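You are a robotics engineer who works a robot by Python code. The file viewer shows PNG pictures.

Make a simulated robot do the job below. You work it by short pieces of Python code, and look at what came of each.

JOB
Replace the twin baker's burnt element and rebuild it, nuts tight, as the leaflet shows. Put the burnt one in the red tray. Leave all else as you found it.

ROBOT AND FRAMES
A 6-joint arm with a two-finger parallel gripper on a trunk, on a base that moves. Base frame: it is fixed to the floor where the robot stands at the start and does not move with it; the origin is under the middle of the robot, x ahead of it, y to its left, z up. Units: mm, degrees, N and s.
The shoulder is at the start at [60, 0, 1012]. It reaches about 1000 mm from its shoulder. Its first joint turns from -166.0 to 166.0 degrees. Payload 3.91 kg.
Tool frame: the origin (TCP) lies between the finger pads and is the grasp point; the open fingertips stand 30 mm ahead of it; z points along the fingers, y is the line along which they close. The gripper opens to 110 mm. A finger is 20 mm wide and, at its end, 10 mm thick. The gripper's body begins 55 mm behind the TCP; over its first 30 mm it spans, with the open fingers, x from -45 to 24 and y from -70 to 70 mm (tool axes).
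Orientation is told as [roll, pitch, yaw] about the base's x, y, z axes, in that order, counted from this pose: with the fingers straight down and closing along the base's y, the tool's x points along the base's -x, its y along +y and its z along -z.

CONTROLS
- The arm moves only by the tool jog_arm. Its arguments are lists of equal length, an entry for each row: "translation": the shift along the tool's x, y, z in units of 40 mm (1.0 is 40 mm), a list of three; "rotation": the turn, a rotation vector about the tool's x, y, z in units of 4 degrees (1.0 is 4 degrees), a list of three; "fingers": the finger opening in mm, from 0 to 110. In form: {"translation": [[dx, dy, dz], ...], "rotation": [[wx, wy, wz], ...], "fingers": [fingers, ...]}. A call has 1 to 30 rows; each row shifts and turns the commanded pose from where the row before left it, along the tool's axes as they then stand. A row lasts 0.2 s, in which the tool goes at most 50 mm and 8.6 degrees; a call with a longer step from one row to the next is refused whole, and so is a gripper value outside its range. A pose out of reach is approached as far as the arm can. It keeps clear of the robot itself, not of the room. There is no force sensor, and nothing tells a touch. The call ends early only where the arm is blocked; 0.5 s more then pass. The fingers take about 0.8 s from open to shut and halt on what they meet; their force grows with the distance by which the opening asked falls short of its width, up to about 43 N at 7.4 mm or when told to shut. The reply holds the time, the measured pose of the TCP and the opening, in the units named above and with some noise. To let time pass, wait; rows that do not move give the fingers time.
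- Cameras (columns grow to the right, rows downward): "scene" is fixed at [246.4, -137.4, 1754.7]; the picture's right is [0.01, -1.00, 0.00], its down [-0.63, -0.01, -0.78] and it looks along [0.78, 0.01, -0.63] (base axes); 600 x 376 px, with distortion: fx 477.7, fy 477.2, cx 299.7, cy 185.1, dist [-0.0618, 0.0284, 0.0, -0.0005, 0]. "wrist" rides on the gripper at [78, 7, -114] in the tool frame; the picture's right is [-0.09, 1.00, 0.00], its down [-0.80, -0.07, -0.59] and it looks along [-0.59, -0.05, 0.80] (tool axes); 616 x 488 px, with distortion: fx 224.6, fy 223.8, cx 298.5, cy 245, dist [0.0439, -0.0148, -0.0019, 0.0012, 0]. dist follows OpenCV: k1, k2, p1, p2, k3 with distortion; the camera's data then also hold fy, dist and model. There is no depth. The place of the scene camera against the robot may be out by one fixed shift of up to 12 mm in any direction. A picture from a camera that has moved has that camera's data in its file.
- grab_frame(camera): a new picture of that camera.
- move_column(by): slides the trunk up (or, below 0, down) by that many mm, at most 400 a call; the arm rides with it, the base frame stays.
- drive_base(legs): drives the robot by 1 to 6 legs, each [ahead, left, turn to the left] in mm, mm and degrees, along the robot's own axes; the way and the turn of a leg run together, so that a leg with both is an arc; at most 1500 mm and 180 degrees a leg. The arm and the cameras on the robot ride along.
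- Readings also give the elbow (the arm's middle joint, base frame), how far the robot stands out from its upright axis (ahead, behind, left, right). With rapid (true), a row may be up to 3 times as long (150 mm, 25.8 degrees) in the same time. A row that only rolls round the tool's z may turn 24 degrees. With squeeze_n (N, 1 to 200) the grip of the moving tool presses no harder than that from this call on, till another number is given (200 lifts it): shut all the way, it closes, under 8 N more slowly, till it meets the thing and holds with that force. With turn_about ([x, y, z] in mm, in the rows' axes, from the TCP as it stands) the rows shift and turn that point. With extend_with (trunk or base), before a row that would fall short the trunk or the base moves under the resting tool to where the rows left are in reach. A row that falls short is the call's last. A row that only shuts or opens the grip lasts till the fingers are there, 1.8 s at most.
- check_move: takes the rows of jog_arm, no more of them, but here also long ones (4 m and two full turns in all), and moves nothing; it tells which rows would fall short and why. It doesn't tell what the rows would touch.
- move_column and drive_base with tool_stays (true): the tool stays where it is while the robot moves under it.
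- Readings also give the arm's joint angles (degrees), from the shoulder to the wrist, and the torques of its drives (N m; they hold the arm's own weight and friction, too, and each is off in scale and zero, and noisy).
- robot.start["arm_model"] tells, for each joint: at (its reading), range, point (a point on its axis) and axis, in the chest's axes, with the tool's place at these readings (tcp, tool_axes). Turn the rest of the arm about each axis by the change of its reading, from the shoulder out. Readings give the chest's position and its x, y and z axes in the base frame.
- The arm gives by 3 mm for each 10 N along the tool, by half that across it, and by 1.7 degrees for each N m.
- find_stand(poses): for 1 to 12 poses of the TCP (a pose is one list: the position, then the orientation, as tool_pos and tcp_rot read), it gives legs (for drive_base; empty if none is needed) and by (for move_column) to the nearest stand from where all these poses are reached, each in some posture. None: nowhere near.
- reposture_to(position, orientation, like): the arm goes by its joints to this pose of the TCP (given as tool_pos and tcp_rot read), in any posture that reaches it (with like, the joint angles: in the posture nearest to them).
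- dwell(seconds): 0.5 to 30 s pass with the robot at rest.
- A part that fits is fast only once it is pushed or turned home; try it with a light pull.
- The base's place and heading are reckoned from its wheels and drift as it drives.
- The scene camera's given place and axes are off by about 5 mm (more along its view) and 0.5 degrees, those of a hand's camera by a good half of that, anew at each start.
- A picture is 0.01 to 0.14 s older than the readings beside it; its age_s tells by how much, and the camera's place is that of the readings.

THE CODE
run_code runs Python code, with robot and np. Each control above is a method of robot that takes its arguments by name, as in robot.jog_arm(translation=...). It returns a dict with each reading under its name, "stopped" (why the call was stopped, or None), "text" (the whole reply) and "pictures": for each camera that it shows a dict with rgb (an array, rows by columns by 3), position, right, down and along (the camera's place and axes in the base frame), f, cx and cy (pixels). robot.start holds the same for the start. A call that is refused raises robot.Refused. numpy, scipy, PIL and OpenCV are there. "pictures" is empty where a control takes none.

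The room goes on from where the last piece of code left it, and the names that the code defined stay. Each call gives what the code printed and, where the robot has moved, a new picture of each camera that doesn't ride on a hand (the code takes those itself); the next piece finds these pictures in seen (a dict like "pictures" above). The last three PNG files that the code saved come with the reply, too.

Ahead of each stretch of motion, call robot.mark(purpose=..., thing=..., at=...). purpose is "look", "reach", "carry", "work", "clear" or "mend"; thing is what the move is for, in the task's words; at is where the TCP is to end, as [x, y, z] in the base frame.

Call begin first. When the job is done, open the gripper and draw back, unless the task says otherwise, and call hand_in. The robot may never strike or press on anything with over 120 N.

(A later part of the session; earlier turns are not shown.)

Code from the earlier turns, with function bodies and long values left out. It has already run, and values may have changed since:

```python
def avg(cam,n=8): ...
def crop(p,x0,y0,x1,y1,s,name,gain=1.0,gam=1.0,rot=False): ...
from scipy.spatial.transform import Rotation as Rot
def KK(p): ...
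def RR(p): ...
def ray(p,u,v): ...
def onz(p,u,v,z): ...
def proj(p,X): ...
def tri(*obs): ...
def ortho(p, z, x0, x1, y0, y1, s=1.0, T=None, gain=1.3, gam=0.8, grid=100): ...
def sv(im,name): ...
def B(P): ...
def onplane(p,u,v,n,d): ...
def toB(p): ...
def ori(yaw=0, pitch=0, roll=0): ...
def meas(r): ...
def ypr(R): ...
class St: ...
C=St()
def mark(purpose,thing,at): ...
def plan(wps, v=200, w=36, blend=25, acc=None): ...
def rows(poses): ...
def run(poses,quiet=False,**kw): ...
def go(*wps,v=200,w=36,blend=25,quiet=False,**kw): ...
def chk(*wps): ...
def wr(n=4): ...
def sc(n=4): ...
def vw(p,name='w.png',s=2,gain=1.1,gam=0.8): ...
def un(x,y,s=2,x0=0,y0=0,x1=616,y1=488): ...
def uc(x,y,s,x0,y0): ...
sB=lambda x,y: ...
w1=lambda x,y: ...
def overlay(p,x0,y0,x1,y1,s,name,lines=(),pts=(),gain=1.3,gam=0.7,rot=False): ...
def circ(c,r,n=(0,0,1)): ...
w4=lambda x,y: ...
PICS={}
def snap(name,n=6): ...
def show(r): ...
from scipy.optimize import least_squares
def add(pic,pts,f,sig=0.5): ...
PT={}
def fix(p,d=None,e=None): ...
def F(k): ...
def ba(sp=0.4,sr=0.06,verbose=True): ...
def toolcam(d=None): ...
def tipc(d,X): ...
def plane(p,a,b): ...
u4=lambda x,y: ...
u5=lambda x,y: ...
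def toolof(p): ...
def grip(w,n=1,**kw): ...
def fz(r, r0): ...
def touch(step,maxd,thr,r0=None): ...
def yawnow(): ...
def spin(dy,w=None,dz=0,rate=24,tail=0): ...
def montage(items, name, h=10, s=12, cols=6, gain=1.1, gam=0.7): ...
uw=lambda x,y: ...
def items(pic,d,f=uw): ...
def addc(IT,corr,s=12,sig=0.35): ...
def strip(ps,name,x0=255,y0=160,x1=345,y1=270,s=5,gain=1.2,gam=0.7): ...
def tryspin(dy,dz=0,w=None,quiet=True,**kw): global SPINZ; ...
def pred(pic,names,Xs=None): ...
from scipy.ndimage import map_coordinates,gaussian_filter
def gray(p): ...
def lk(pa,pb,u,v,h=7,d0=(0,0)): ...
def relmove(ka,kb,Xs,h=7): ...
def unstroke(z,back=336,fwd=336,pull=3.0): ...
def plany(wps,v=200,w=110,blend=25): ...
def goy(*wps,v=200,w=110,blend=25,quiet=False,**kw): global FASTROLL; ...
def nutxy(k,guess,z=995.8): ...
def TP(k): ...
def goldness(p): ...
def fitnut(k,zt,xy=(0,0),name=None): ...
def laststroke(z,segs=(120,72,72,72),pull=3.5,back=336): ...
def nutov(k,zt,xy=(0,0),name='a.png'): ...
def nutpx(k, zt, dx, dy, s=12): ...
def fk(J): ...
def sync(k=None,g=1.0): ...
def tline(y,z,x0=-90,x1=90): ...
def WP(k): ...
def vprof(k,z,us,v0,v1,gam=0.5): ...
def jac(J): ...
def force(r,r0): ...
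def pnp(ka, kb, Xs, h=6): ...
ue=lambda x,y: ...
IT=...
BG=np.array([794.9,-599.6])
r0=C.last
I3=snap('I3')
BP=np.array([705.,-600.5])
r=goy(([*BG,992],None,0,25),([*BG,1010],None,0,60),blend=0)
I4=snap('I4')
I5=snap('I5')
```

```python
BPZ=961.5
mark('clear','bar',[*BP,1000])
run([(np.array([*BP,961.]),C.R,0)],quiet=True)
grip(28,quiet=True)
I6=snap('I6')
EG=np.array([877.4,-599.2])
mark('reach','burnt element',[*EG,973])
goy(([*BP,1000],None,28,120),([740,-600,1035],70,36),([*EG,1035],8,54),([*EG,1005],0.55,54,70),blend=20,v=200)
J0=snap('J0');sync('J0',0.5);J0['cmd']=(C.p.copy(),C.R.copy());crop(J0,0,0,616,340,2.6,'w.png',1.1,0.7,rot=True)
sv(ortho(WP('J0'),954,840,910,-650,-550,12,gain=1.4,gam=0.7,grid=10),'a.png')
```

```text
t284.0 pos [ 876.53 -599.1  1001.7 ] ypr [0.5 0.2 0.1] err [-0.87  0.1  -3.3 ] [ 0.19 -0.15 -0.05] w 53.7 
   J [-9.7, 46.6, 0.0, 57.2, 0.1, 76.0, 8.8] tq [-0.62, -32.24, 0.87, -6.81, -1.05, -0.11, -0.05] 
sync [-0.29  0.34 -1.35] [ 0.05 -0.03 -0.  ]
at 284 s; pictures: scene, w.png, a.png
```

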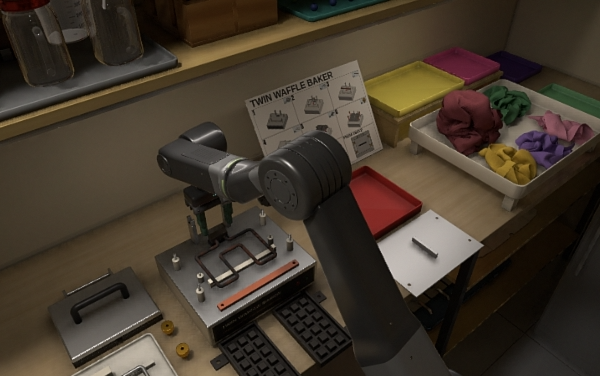

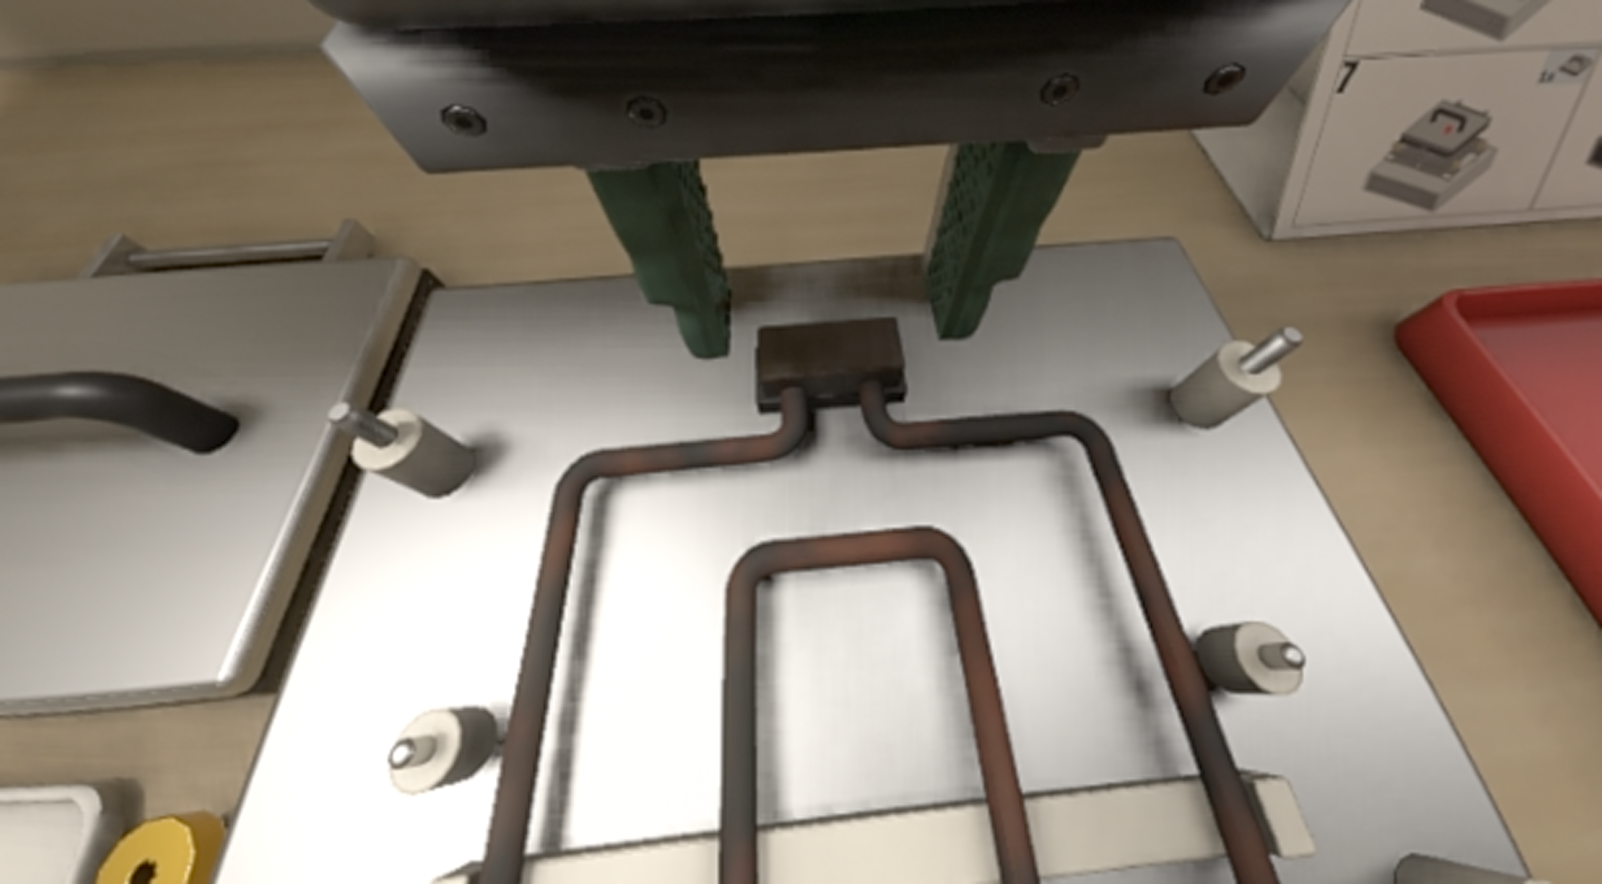

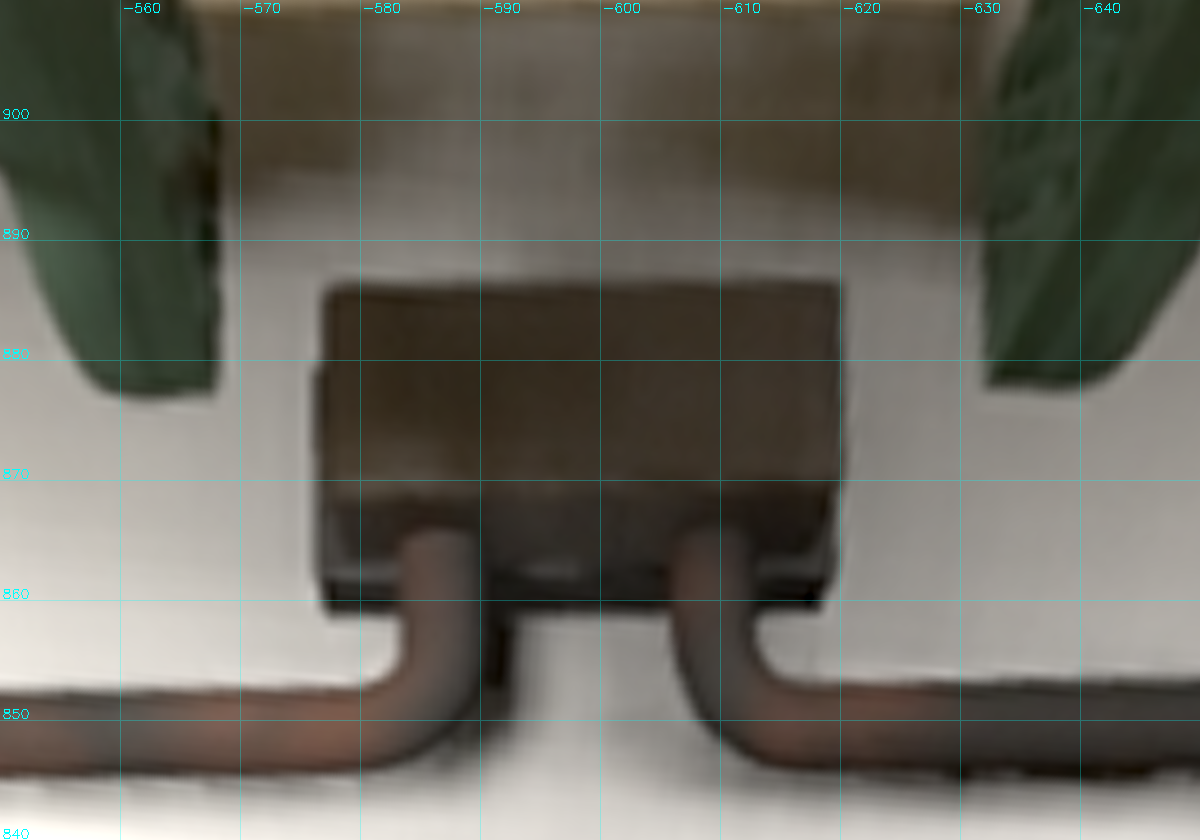

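```python
def pose_from(k,pts,prior=(2,0.3)):
    # pts: (X,u,v); deviation of the real tool from the believed one, in the frame of the points
    qb=WP(k);p,R=PICS[k]['cmd'];Xs=np.array([a[0] for a in pts]);uv=np.array([a[1:] for a in pts])
    def cam(e):
        Q=Rot.from_rotvec(np.radians(e[3:])).as_matrix();q=dict(qb);q['position']=p+e[:3]+Q@(qb['position']-p);q['right'],q['down'],q['along']=(Q@RR(qb)).T;return q
    s=least_squares(lambda e:np.concatenate([((proj(cam(e),Xs)-uv)/0.6).ravel(),e[:3]/prior[0]/2,e[3:]/prior[1]]),np.zeros(6),loss='soft_l1')
    print(k,'dev',s.x,'res',(s.fun[:-6]*0.6).round(1));return s.x
e=pose_from('J0',[(PT['studBL'],*uw(339,411)),([862.1,-718,975],*uw(1291,335)),(PT['pinL'],*uw(402,753)),(PT['pinR'],*uw(1294,655)),(PT['leafBL'],*uw(1270,238)),(PT['blkRB'],*uw(897,319)),(PT['blkLB'],*uw(758,328))])
EG=np.array([877.2,-598.6])
r0=C.last
r=goy(([*EG,985],None,54,60),([*EG,974.5],None,54,35),blend=0);print(force(r,r0))
J1=snap('J1')
r=grip(0);print(force(r,r0))
J2=snap('J2');crop(J2,0,0,616,340,2.0,'w.png',1.1,0.7,rot=True);strip([J0,J1,J2],'a.png',x0=245,x1=355,gain=1.5,s=4.5)
```

```text
J0 dev [ 0.45 -0.21 -1.07  0.05  0.17  0.02] res [-0.6 -0.2  0.5 -0.   0.2 -0.  -0.4 -0.4  0.2 -0.   0.4  0.7 -0.1  0.6]
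t285.1 pos [ 876.05 -599.23  974.2 ] ypr [ 0.6 -0.   0. ] err [-1.15 -0.63 -0.3 ] [0.04 0.08 0.05] w 53.7 
   J [-9.8, 48.2, 0.0, 59.2, 0.0, 72.6, 8.8] tq [0.07, -34.27, 0.88, -6.24, -0.98, -0.05, -0.12] 
[ 0.78 -0.12 -1.41]
t286.2 pos [ 876.28 -598.78  974.1 ] ypr [ 0.6 -0.1  0.1] err [-0.92 -0.18 -0.4 ] [0.14 0.18 0.05] w 43.1 
   J [-9.8, 48.3, 0.0, 59.1, 0.0, 72.6, 8.8] tq [0.08, -33.69, 0.94, -6.68, -1.03, -0.16, -0.06] 
[ 0.1  -0.   -1.02]
at 286 s; pictures: scene, w.png, a.png
```

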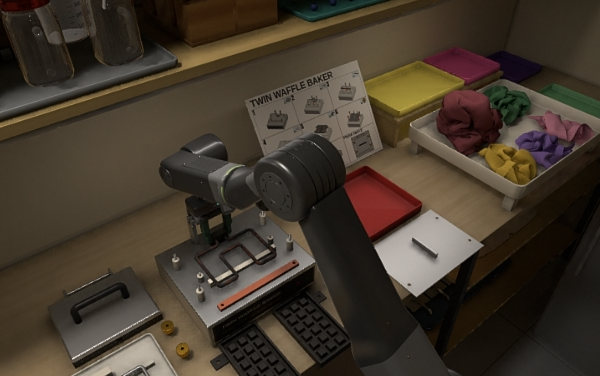

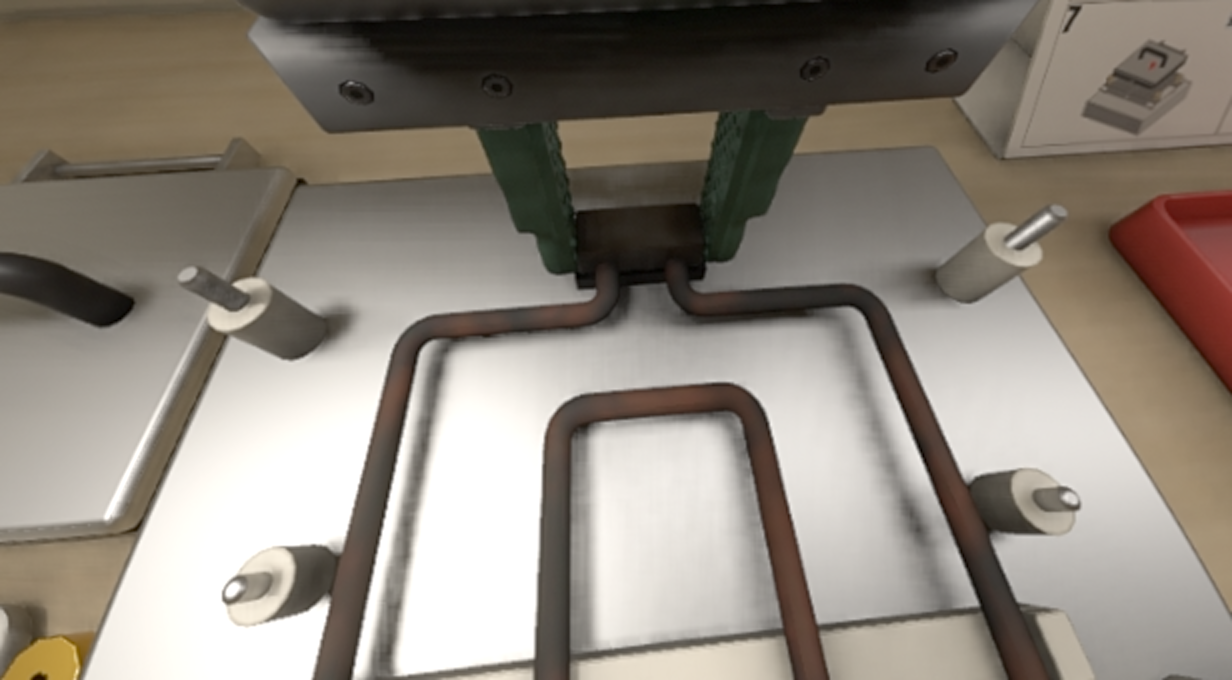

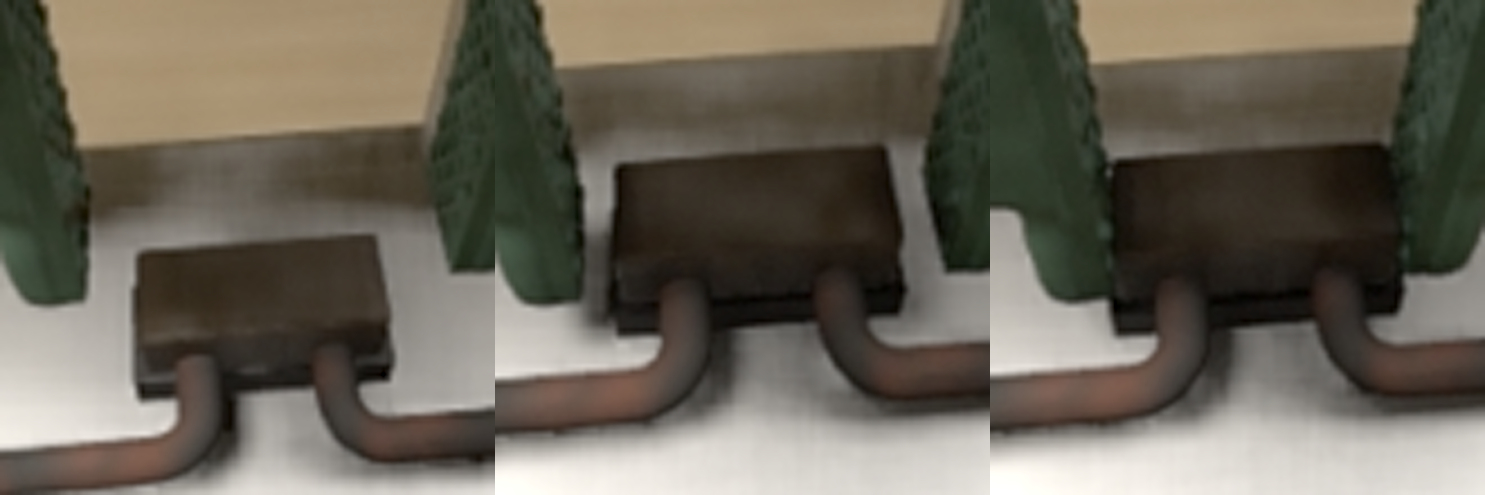

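```python
mark('work','burnt element',[*EG,1000])
r0=C.last;ZE=C.p[2]
for i in range(5):
    r=run([(C.p+[0,0,3],C.R,0)],quiet=True);f=force(r,r0);print(C.p[2],'dz %.1f'%(meas(r)[0][2]-C.p[2]),f)
    if f[2]<-22: break
J3=snap('J3');crop(J3,0,0,616,340,2.0,'w.png',1.1,0.7,rot=True);strip([J2,J3],'a.png',x0=245,x1=355,gain=1.8,s=6)
```

```text
977.5 dz -1.4 [ 0.65 -0.21 -2.19]
980.5 dz -0.1 [ 1.13 -0.24 -2.33]
983.5 dz -0.6 [ 1.04 -0.14 -2.4 ]
986.5 dz 0.5 [ 1.13 -0.22 -1.53]
989.5 dz 0.1 [ 0.91 -0.3  -2.64]
at 289 s; pictures: scene, w.png, a.png
```

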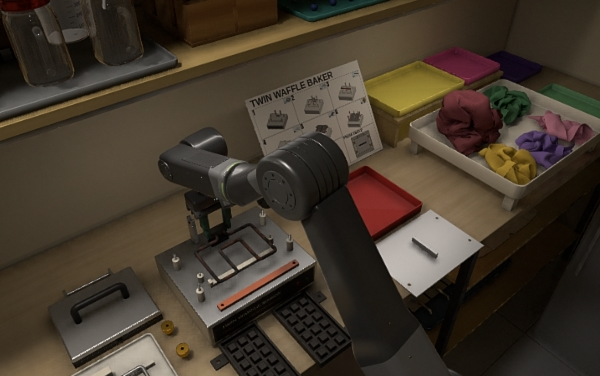

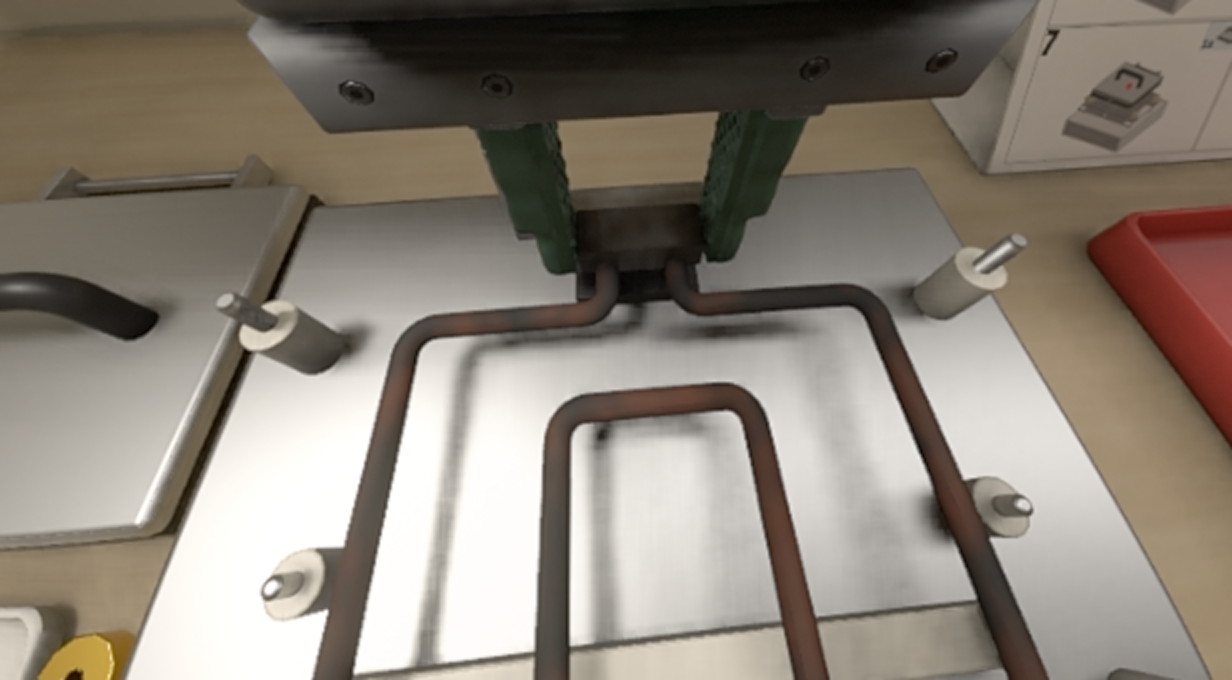

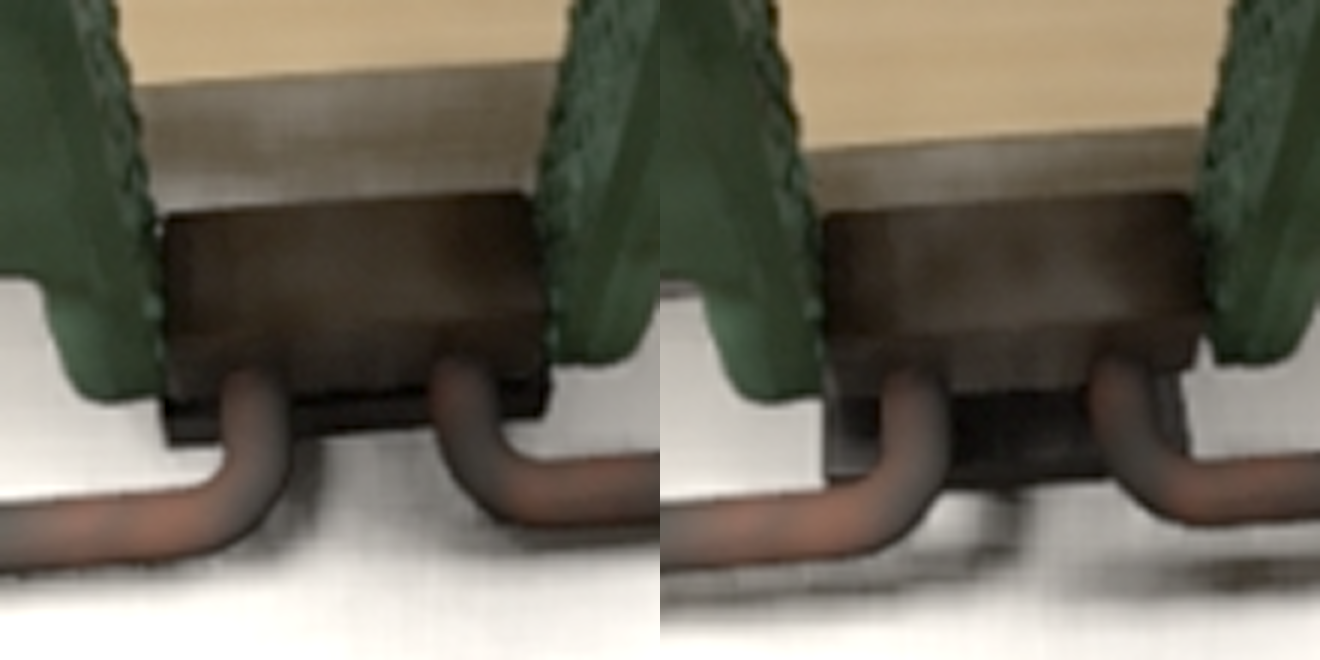

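```python
ER=np.array([878.,-1015.])
mark('carry','burnt element',[*ER,895])
goy(([*EG,1036],None,0,80))
J4=snap('J4',10);crop(J4,240,130,360,250,8,'w.png',2.2,0.7,rot=True)
S7=sc(10);crop(S7,170,175,290,285,9,'a.png',1.8,0.6)
chk(([*ER,1030],),([*ER,885],))
```

```text
t290.2 pos [ 877.04 -597.47 1035.6 ] ypr [0.6 0.1 0. ] err [-0.16  1.13 -0.4 ] [ 0.04 -0.02  0.05] w 43.1 
   J [-9.9, 45.1, 0.0, 54.3, -0.1, 80.4, 8.9] tq [-0.54, -33.3, 0.75, -7.29, -1.12, -0.08, -0.02] 
every row is in reach
at 290 s; pictures: scene, w.png, a.png
```

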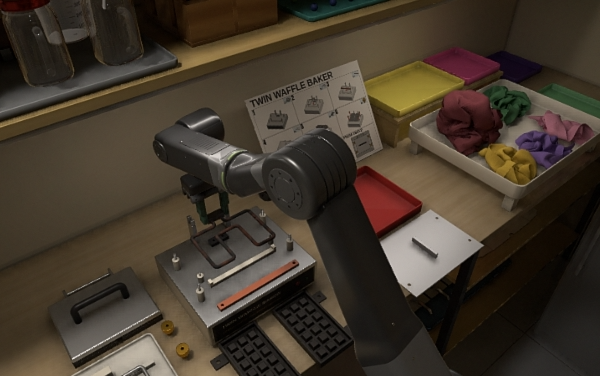

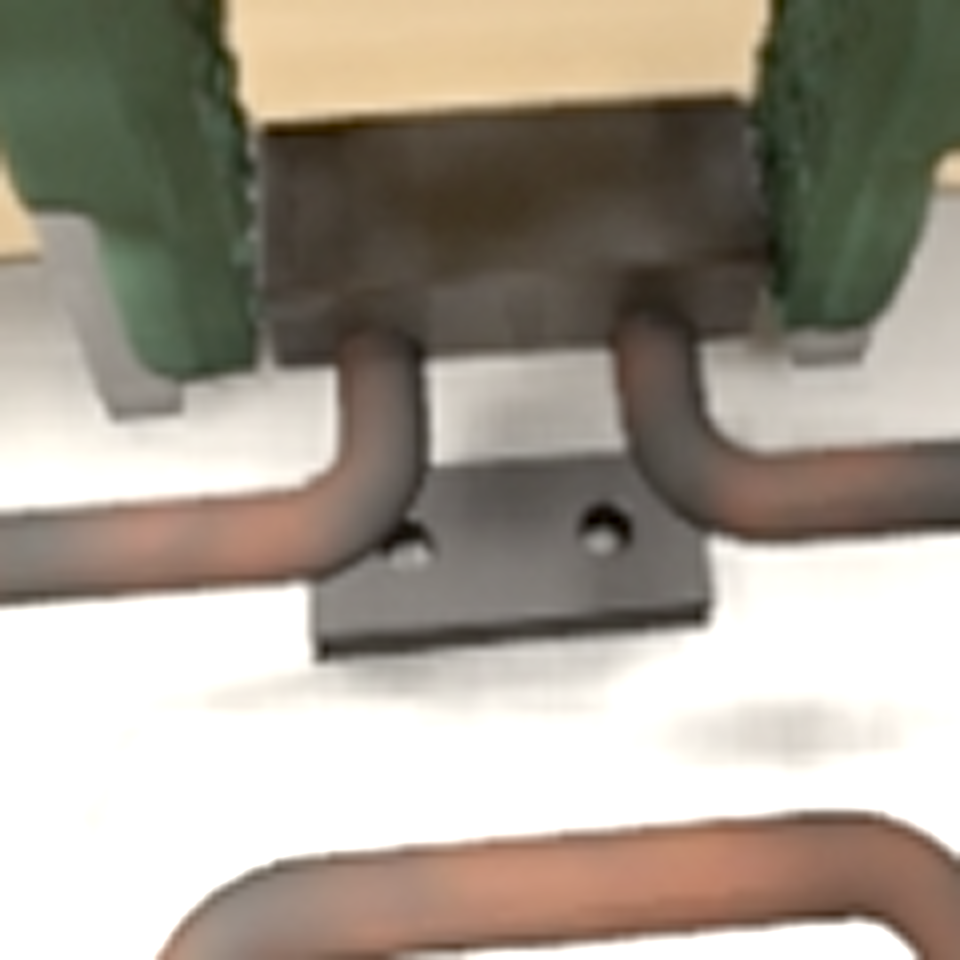

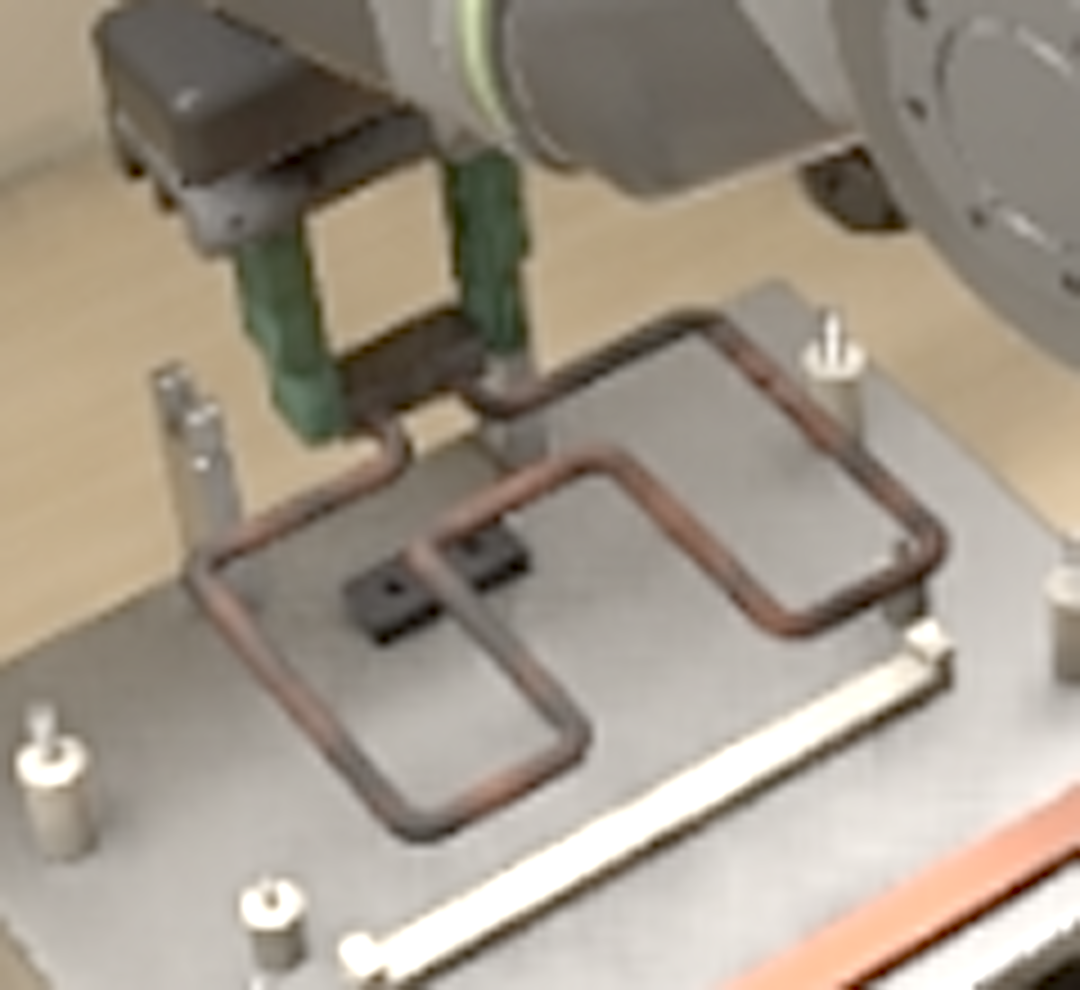

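```python
go(([875,-660,1042],None,0,170),([876,-990,1020],ori(0.55,4),0,220),([*ER,930],ori(0.55,4.5),0,140),([*ER,905],None,0,60),blend=30)
K0=snap('K0');crop(K0,0,0,616,340,2.0,'w.png',1.3,0.7,rot=True)
touch(2.5,25,3.5)
```

```text
t294.2 pos [  877.67 -1015.92   903.9 ] ypr [0.6 4.2 0.3] err [-0.33 -0.92 -1.1 ] [0.3  0.3  0.07] w 43.1 
   J [26.5, 65.3, 0.0, 36.6, 2.3, 74.4, -28.1] tq [-0.61, -42.91, 1.28, -7.11, -1.17, -0.16, -0.04] 
z 902.5 dz -0.6 F 0.6 [-0.19, -41.86, 1.24, -7.37, -1.11, -0.07, -0.06] 43.1
z 900.0 dz 1.0 F 1.5 [-0.98, -41.15, 0.83, -7.1, -0.83, -0.25, -0.17] 43.1
z 897.5 dz 2.0 F 5.5 [0.59, -38.58, 0.98, -5.42, -0.62, -0.16, -0.13] 43.1
at 296 s; pictures: scene, w.png
```

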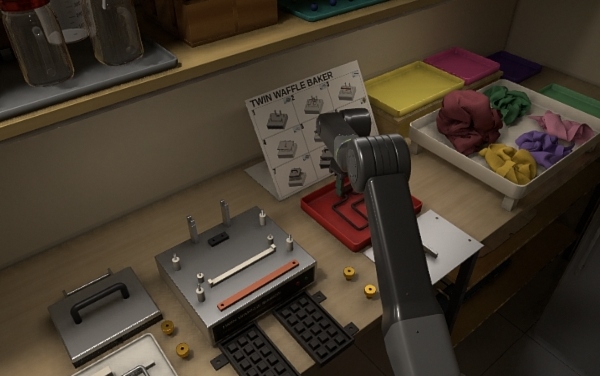

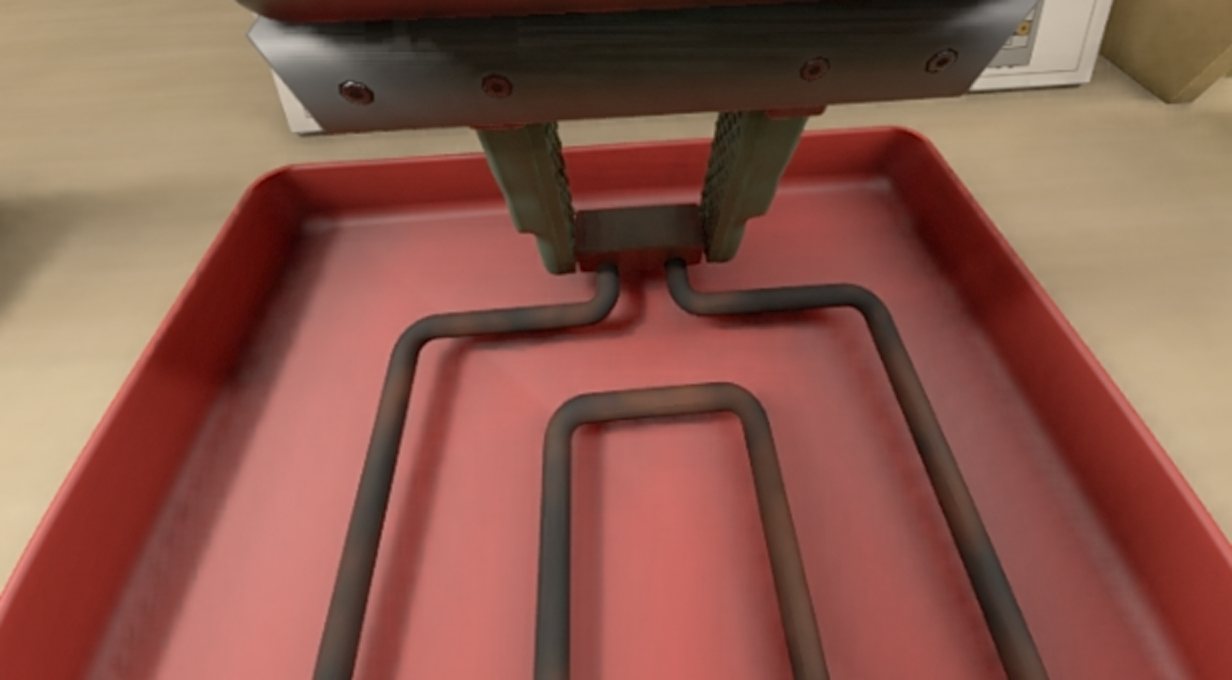

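```python
T=[]
for k in('L2','A3','N1','G0'):
    T.append(ortho(F(k),878,720,800,-250,-170,5,gain=0.9,gam=1.2,grid=20))
sv(np.hstack(T),'a.png')
sv(ortho(F('N1'),868,560,820,-380,-60,3,gain=0.9,gam=1.0,grid=20),'b.png')
```

```text
at 296 s; pictures: a.png, b.png
```

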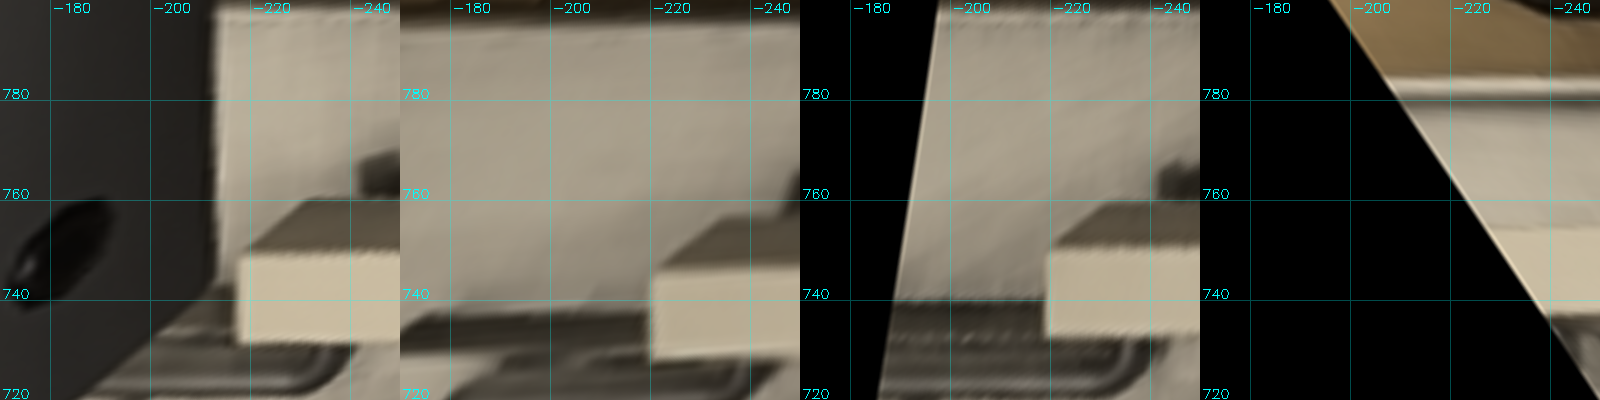

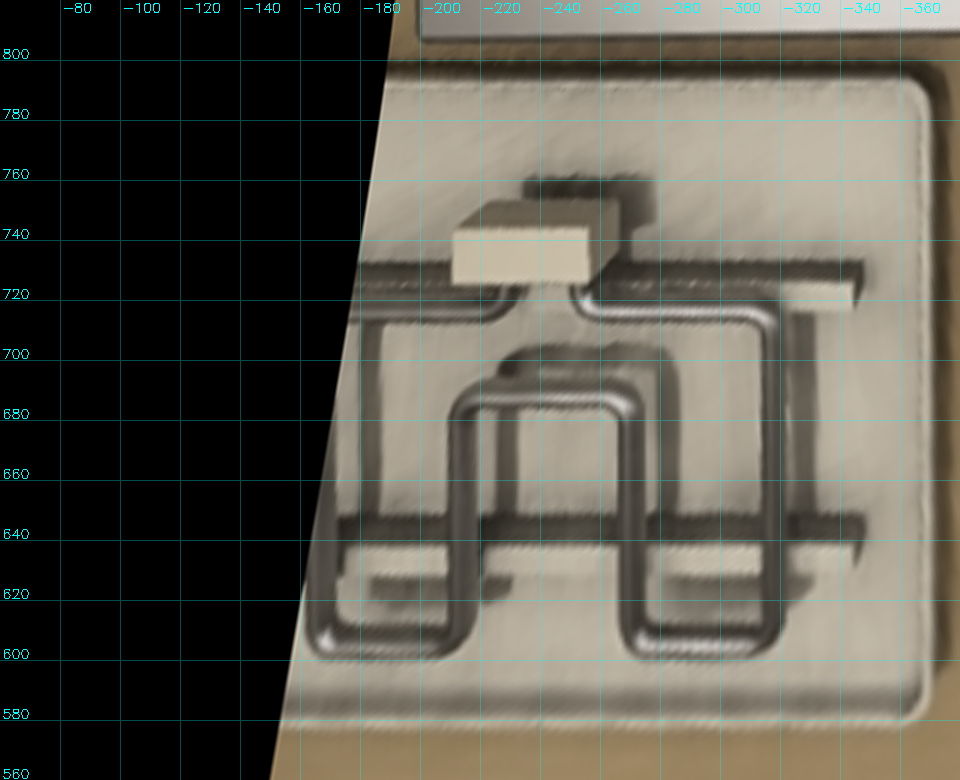

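```python
mark('clear','burnt element',[*ER,950])
grip(56,quiet=True)
K1=snap('K1')
NG=np.array([744.5,-244.])
mark('reach','new element',[*NG,903])
go(([876,-1015,945],None,56,120),([830,-900,1040],ori(0.3),56),([765,-380,1040],None,56),([*NG,985],None,56),([*NG,932],None,56,100),v=230,blend=50)
K2=snap('K2');sync('K2',0.6);K2['cmd']=(C.p.copy(),C.R.copy());crop(K2,0,0,616,340,2.0,'w.png',1.0,1.0,rot=True)
sv(ortho(WP('K2'),882.5,707,777,-294,-194,12,gain=1.0,gam=1.2,grid=10),'a.png')
```

```text
t302.4 pos [ 746.35 -245.08  933.9 ] ypr [0.3 0.1 0.1] err [ 1.85 -1.08  1.9 ] [ 0.1 -0.1  0. ] w 56.1 
   J [-44.9, 51.2, 0.0, 60.6, -0.1, 67.9, 44.2] tq [-0.32, -35.24, 0.62, -5.89, -0.94, -0.1, -0.09] 
sync [ 0.98 -0.9   1.38] [ 0.01 -0.05  0.01]
at 302 s; pictures: scene, w.png, a.png
```

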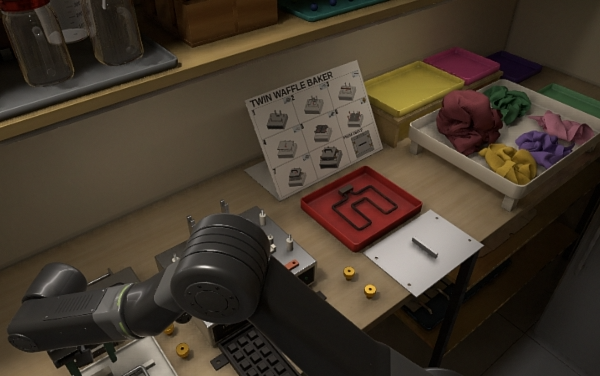

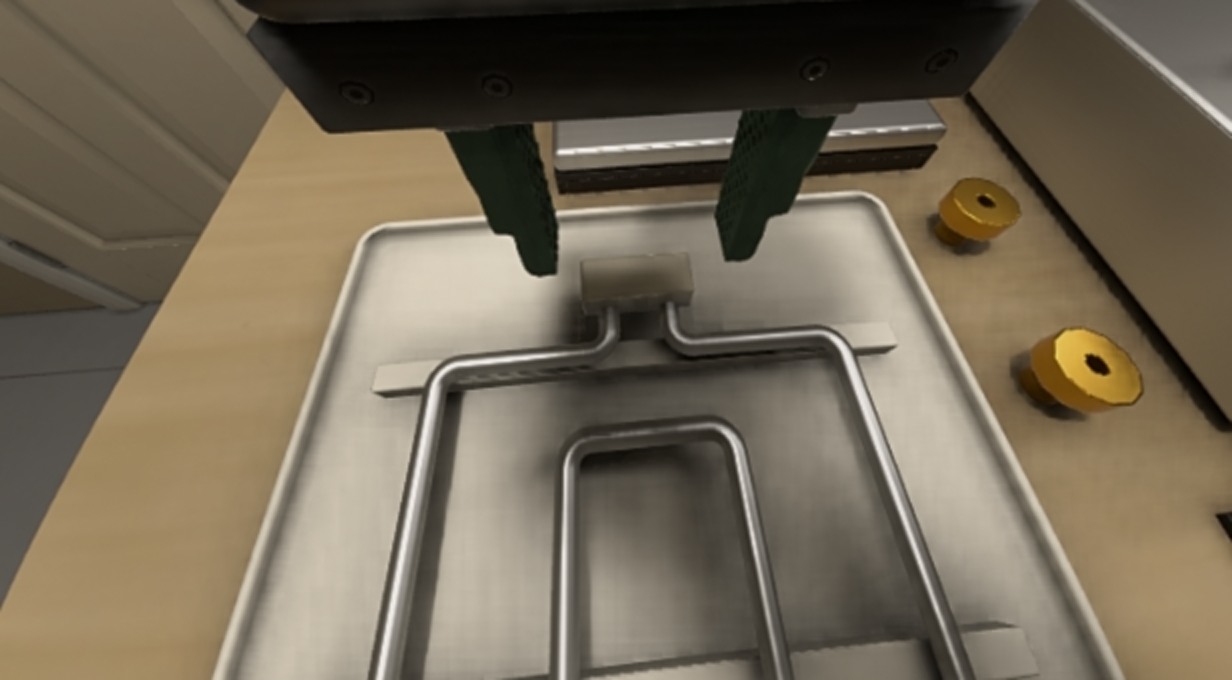

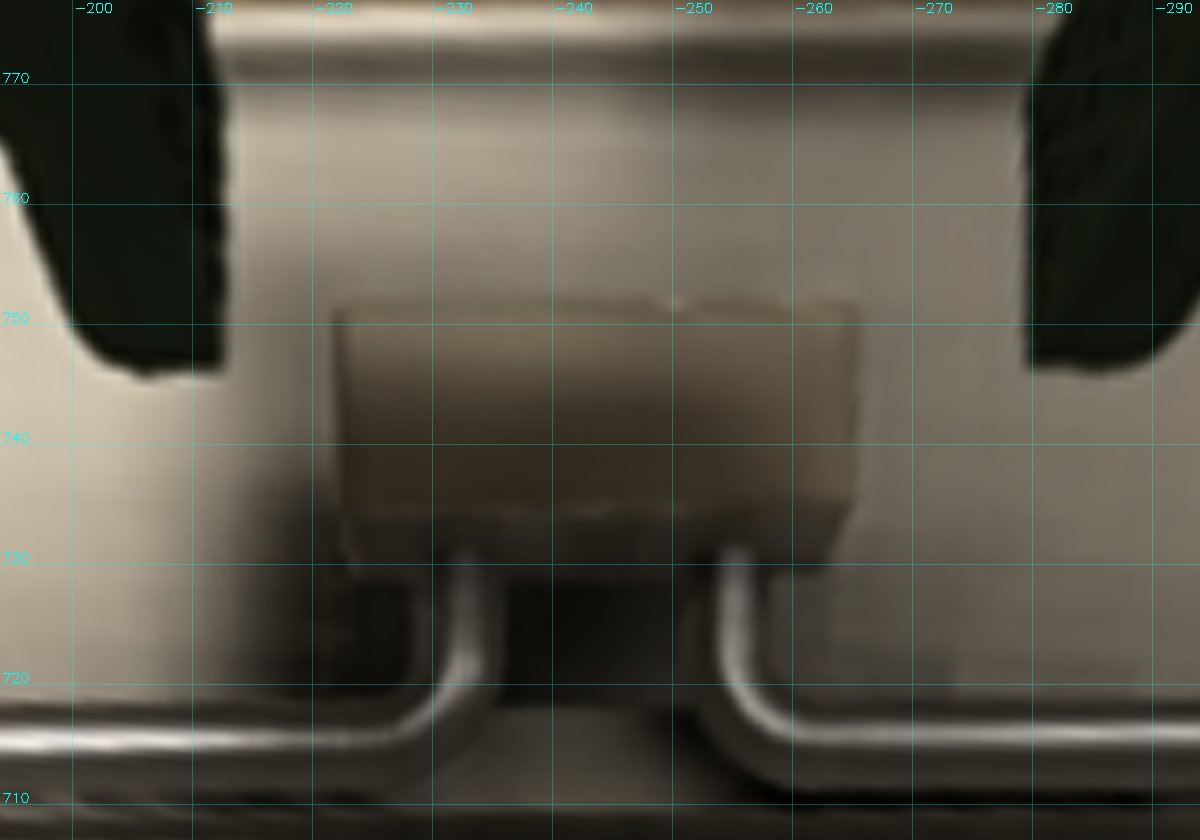

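```python
def tprof(k,zt,along,c,r0_,r1_,half=4,thr=0.05):
    # edges across a tube, in the tool frame; along='y': scan y at x=c
    q=TP(k);s=np.arange(r0_,r1_,0.05);g=PICS[k]['rgb'].mean(2)**0.5
    pr=0
    for d in np.linspace(-half,half,7):
        P=np.c_[np.full_like(s,c+d),s,np.full_like(s,zt)] if along=='y' else np.c_[s,np.full_like(s,c+d),np.full_like(s,zt)]
        pr=pr+map_coordinates(g,proj(q,P).T[::-1],order=3)/7
    d=np.gradient(pr);return [(round(float(s[i]),1),round(float(d[i]),2)) for i in range(1,len(d)-1) if abs(d[i])>abs(d[i-1]) and abs(d[i])>=abs(d[i+1]) and abs(d[i])>thr]
for k,zt in(('J2',27.0),('J0',56.15),('K2',58.4)):
    print(k)
    for x in(45,90): print(' x',x,tprof(k,zt,'y',x,-85,-65),tprof(k,zt,'y',x,65,85))
    print(' x 90 inner',tprof(k,zt,'y',90,-36,-18),tprof(k,zt,'y',90,18,36))
    print(' mid loop',tprof(k,zt,'x',0,43,62))
    for y in(-45,45): print(' back',y,tprof(k,zt,'x',y,16,36))
```

```text
J2
 x 45 [(-75.7, -0.39), (-74.7, 0.08), (-68.8, -0.09), (-67.5, 0.41)] [(65.4, 0.11), (69.1, -0.47), (70.2, 0.12), (75.8, -0.06), (77.0, 0.42)]
 x 90 [(-75.5, -0.29), (-74.6, 0.06), (-68.1, -0.13), (-67.2, 0.51)] [(65.9, 0.17), (69.2, -0.57), (70.1, 0.09), (76.4, -0.05), (77.2, 0.54)]
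 x 90 inner [(-29.8, -0.46), (-28.9, 0.09), (-23.3, -0.08), (-22.4, 0.4)] [(18.9, -0.08), (20.0, -0.07), (24.1, -0.41), (24.9, 0.07), (30.5, -0.05), (31.4, 0.53)]
 mid loop [(48.9, -0.36), (49.9, 0.07), (55.4, -0.1), (56.3, 0.35), (58.0, 0.11)]
 back -45 [(21.9, -0.27), (29.0, -0.07), (30.0, 0.06), (32.1, 0.18), (34.5, 0.06)]
 back 45 [(21.5, -0.29), (22.8, 0.05), (28.5, -0.08), (29.5, 0.14), (30.5, 0.15), (31.9, 0.08)]
J0
 x 45 [(-76.6, -0.36), (-75.2, 0.07), (-70.1, -0.08), (-68.8, 0.34)] [(66.6, 0.11), (69.8, -0.41), (71.0, 0.11), (76.1, -0.05), (77.4, 0.37)]
 x 90 [(-76.7, -0.22), (-75.4, 0.05), (-69.7, -0.1), (-68.6, 0.4)] [(67.0, 0.17), (69.8, -0.5), (70.9, 0.1), (77.6, 0.4)]
 x 90 inner [(-30.4, -0.38), (-29.3, 0.07), (-24.0, -0.05), (-22.9, 0.28)] [(19.6, -0.07), (20.6, -0.05), (24.1, -0.37), (25.3, 0.08), (30.5, -0.07), (31.6, 0.48)]
 mid loop [(49.3, -0.38), (50.5, 0.08), (55.7, -0.08), (56.7, 0.37)]
 back -45 [(22.0, -0.23), (29.1, -0.08), (30.8, 0.2), (34.0, 0.06)]
 back 45 [(22.1, -0.28), (28.4, -0.06), (29.7, 0.26), (31.5, 0.06)]
K2
 x 45 [(-76.1, -0.19), (-74.8, 0.22), (-71.0, -0.25)] [(70.4, 0.11), (72.6, 0.17), (74.3, 0.07), (76.5, -0.27), (78.5, 0.22)]
 x 90 [(-75.8, -0.22), (-74.8, 0.12), (-72.9, 0.21), (-71.2, -0.3), (-67.3, 0.07)] [(70.6, 0.11), (72.7, 0.09), (74.7, 0.16), (76.6, -0.3), (78.7, 0.26)]
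 x 90 inner [(-29.7, -0.11), (-28.6, 0.15), (-26.5, 0.22), (-25.2, -0.35), (-21.9, 0.05)] [(22.0, -0.08), (26.6, 0.07), (28.5, 0.2), (30.2, -0.29), (32.7, 0.21)]
 mid loop [(51.7, -0.15), (54.2, 0.13), (55.9, -0.13), (59.6, -0.17)]
 back -45 [(24.7, -0.11), (26.7, 0.24), (28.2, -0.21), (32.6, -0.2), (33.9, 0.16)]
 back 45 [(24.5, -0.19), (26.6, 0.24), (28.6, -0.27), (34.7, -0.1)]
at 302 s; pictures: none, as the robot has not moved
```

```python
NG=np.array([742.2,-244.35])
r0=C.last
r=goy(([*NG,914],None,54,60),([*NG,904],None,54,35),blend=0);print(force(r,r0))
K3=snap('K3')
def cmpel(k,zt=27.0):
    print(k)
    for x in(45,90): print(' x',x,tprof(k,zt,'y',x,-85,-65,thr=.1),tprof(k,zt,'y',x,65,85,thr=.1))
    print(' mid loop',tprof(k,zt,'x',0,43,62,thr=.1))
    for y in(-45,45): print(' back',y,tprof(k,zt,'x',y,16,36,thr=.1))
cmpel('K3');cmpel('J1');strip([J1,K3],'a.png',x0=245,x1=355,gain=1.5,s=6)
```

```text
t303.8 pos [ 740.56 -241.61  903.9 ] ypr [ 0.3 -0.1 -0.2] err [-1.64  2.74 -0.1 ] [-0.22  0.14 -0.01] w 54.2 
   J [-45.4, 53.1, 0.0, 62.2, -0.1, 64.7, 44.6] tq [-0.43, -34.64, 0.8, -5.63, -0.85, 0.04, -0.1] 
[0.5  0.23 0.61]
K3
 x 45 [(-76.0, -0.27), (-74.8, 0.29), (-71.1, -0.28)] [(67.6, 0.13), (69.9, 0.18), (73.7, -0.27), (75.9, 0.28)]
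 x 90 [(-75.6, -0.3), (-74.7, 0.12), (-72.8, 0.23), (-71.1, -0.32)] [(67.7, 0.18), (72.0, 0.21), (73.9, -0.34), (76.0, 0.31)]
 mid loop [(47.6, -0.16), (55.2, -0.19)]
 back -45 [(20.8, -0.12), (22.8, 0.25), (24.3, -0.2), (29.0, -0.2), (30.4, 0.17)]
 back 45 [(20.5, -0.2), (22.7, 0.27), (24.5, -0.26), (29.9, 0.1), (30.8, -0.17), (33.8, 0.24)]
J1
 x 45 [(-75.1, -0.4), (-66.9, 0.4)] [(65.4, 0.1), (69.1, -0.47), (70.2, 0.12), (77.0, 0.42)]
 x 90 [(-75.0, -0.31), (-67.7, -0.13), (-66.8, 0.51)] [(65.9, 0.17), (69.0, -0.59), (77.0, 0.56)]
 mid loop [(49.2, -0.37), (56.6, 0.36), (58.2, 0.11)]
 back -45 [(22.2, -0.27), (32.3, 0.17)]
 back 45 [(22.1, -0.3), (29.2, -0.1), (30.1, 0.16), (31.2, 0.12)]
at 304 s; pictures: scene, a.png
```

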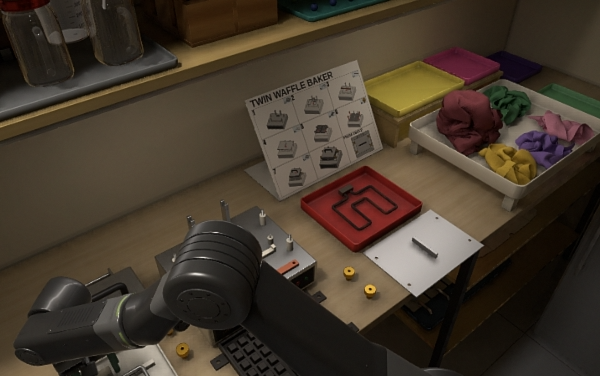

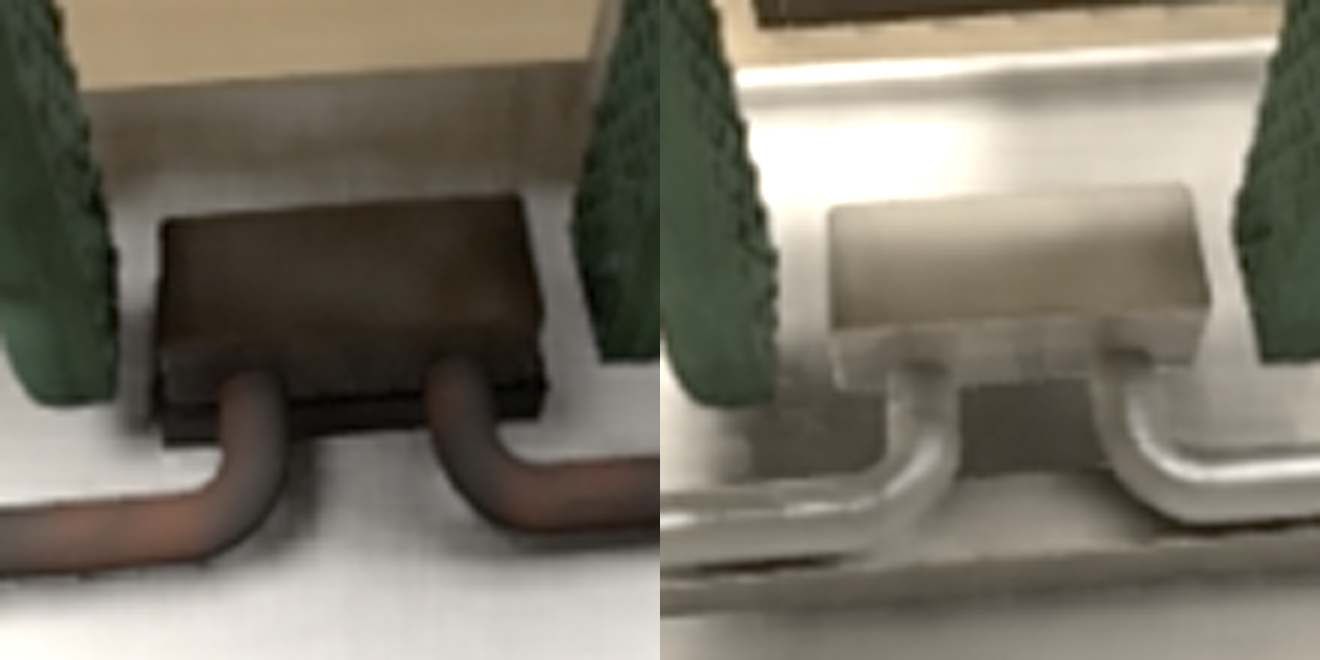

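```python
r=grip(0);print(force(r,r0))
K4=snap('K4')
mark('carry','new element',[*EG,975])
goy(([*NG,925],None,0,60),([750,-270,1040],None,0,170),([866,-585,1042],0.55,0,210),([876,-598.6,1035],0.55,0,120),([876,-598.6,1004],None,0,70),blend=25)
K5=snap('K5',10);sync('K5',0.5);K5['cmd']=(C.p.copy(),C.R.copy())
cmpel('K5');cmpel('J3');crop(K5,0,0,616,340,2.6,'w.png',1.1,0.7,rot=True)
```

```text
t305.0 pos [ 740.53 -241.97  903.7 ] ypr [ 0.4 -0.  -0.1] err [-1.67  2.38 -0.3 ] [-0.11  0.05  0.09] w 43.4 
   J [-45.4, 53.1, 0.0, 62.3, 0.0, 64.5, 44.6] tq [-0.06, -34.89, 0.89, -5.72, -0.97, -0.04, 0.0] 
[-0.07  0.39  0.45]
t309.4 pos [ 874.21 -596.55 1003.8 ] ypr [0.4 0.1 0. ] err [-1.79  2.05 -0.2 ] [-0.01 -0.05 -0.15] w 43.4 
   J [-9.9, 46.2, 0.0, 57.7, 0.0, 75.9, 9.1] tq [-0.98, -34.7, 0.97, -7.18, -1.1, -0.03, -0.04] 
sync [-0.67  0.75 -0.14] [-0.01 -0.02 -0.03]
K5
 x 45 [(-75.5, -0.32), (-74.6, 0.22), (-70.2, -0.24), (-67.1, 0.33)] [(68.4, -0.42), (70.4, 0.2), (75.0, -0.28), (76.4, 0.39)]
 x 90 [(-75.5, -0.37), (-74.6, 0.29), (-72.0, 0.14), (-70.5, -0.26), (-66.9, 0.36)] [(68.3, -0.47), (70.4, 0.2), (72.9, 0.12), (74.9, -0.31), (76.3, 0.4)]
 mid loop [(48.0, -0.4), (50.5, 0.31), (51.9, -0.25), (55.4, 0.23)]
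 back -45 [(21.0, -0.16), (23.4, 0.26), (25.0, -0.25), (28.8, 0.2)]
 back 45 [(20.9, -0.2), (23.2, 0.3), (25.4, -0.26), (28.7, 0.25)]
J3
 x 45 [(-75.7, -0.39), (-67.5, 0.41)] [(69.1, -0.48), (70.2, 0.1), (77.0, 0.41)]
 x 90 [(-75.5, -0.34), (-68.0, -0.12), (-67.2, 0.42)] [(69.1, -0.5), (77.3, 0.42)]
 mid loop [(48.9, -0.35), (56.3, 0.31)]
 back -45 [(21.9, -0.27), (29.5, 0.32)]
 back 45 [(21.5, -0.28), (29.3, 0.24)]
at 309 s; pictures: scene, w.png
```

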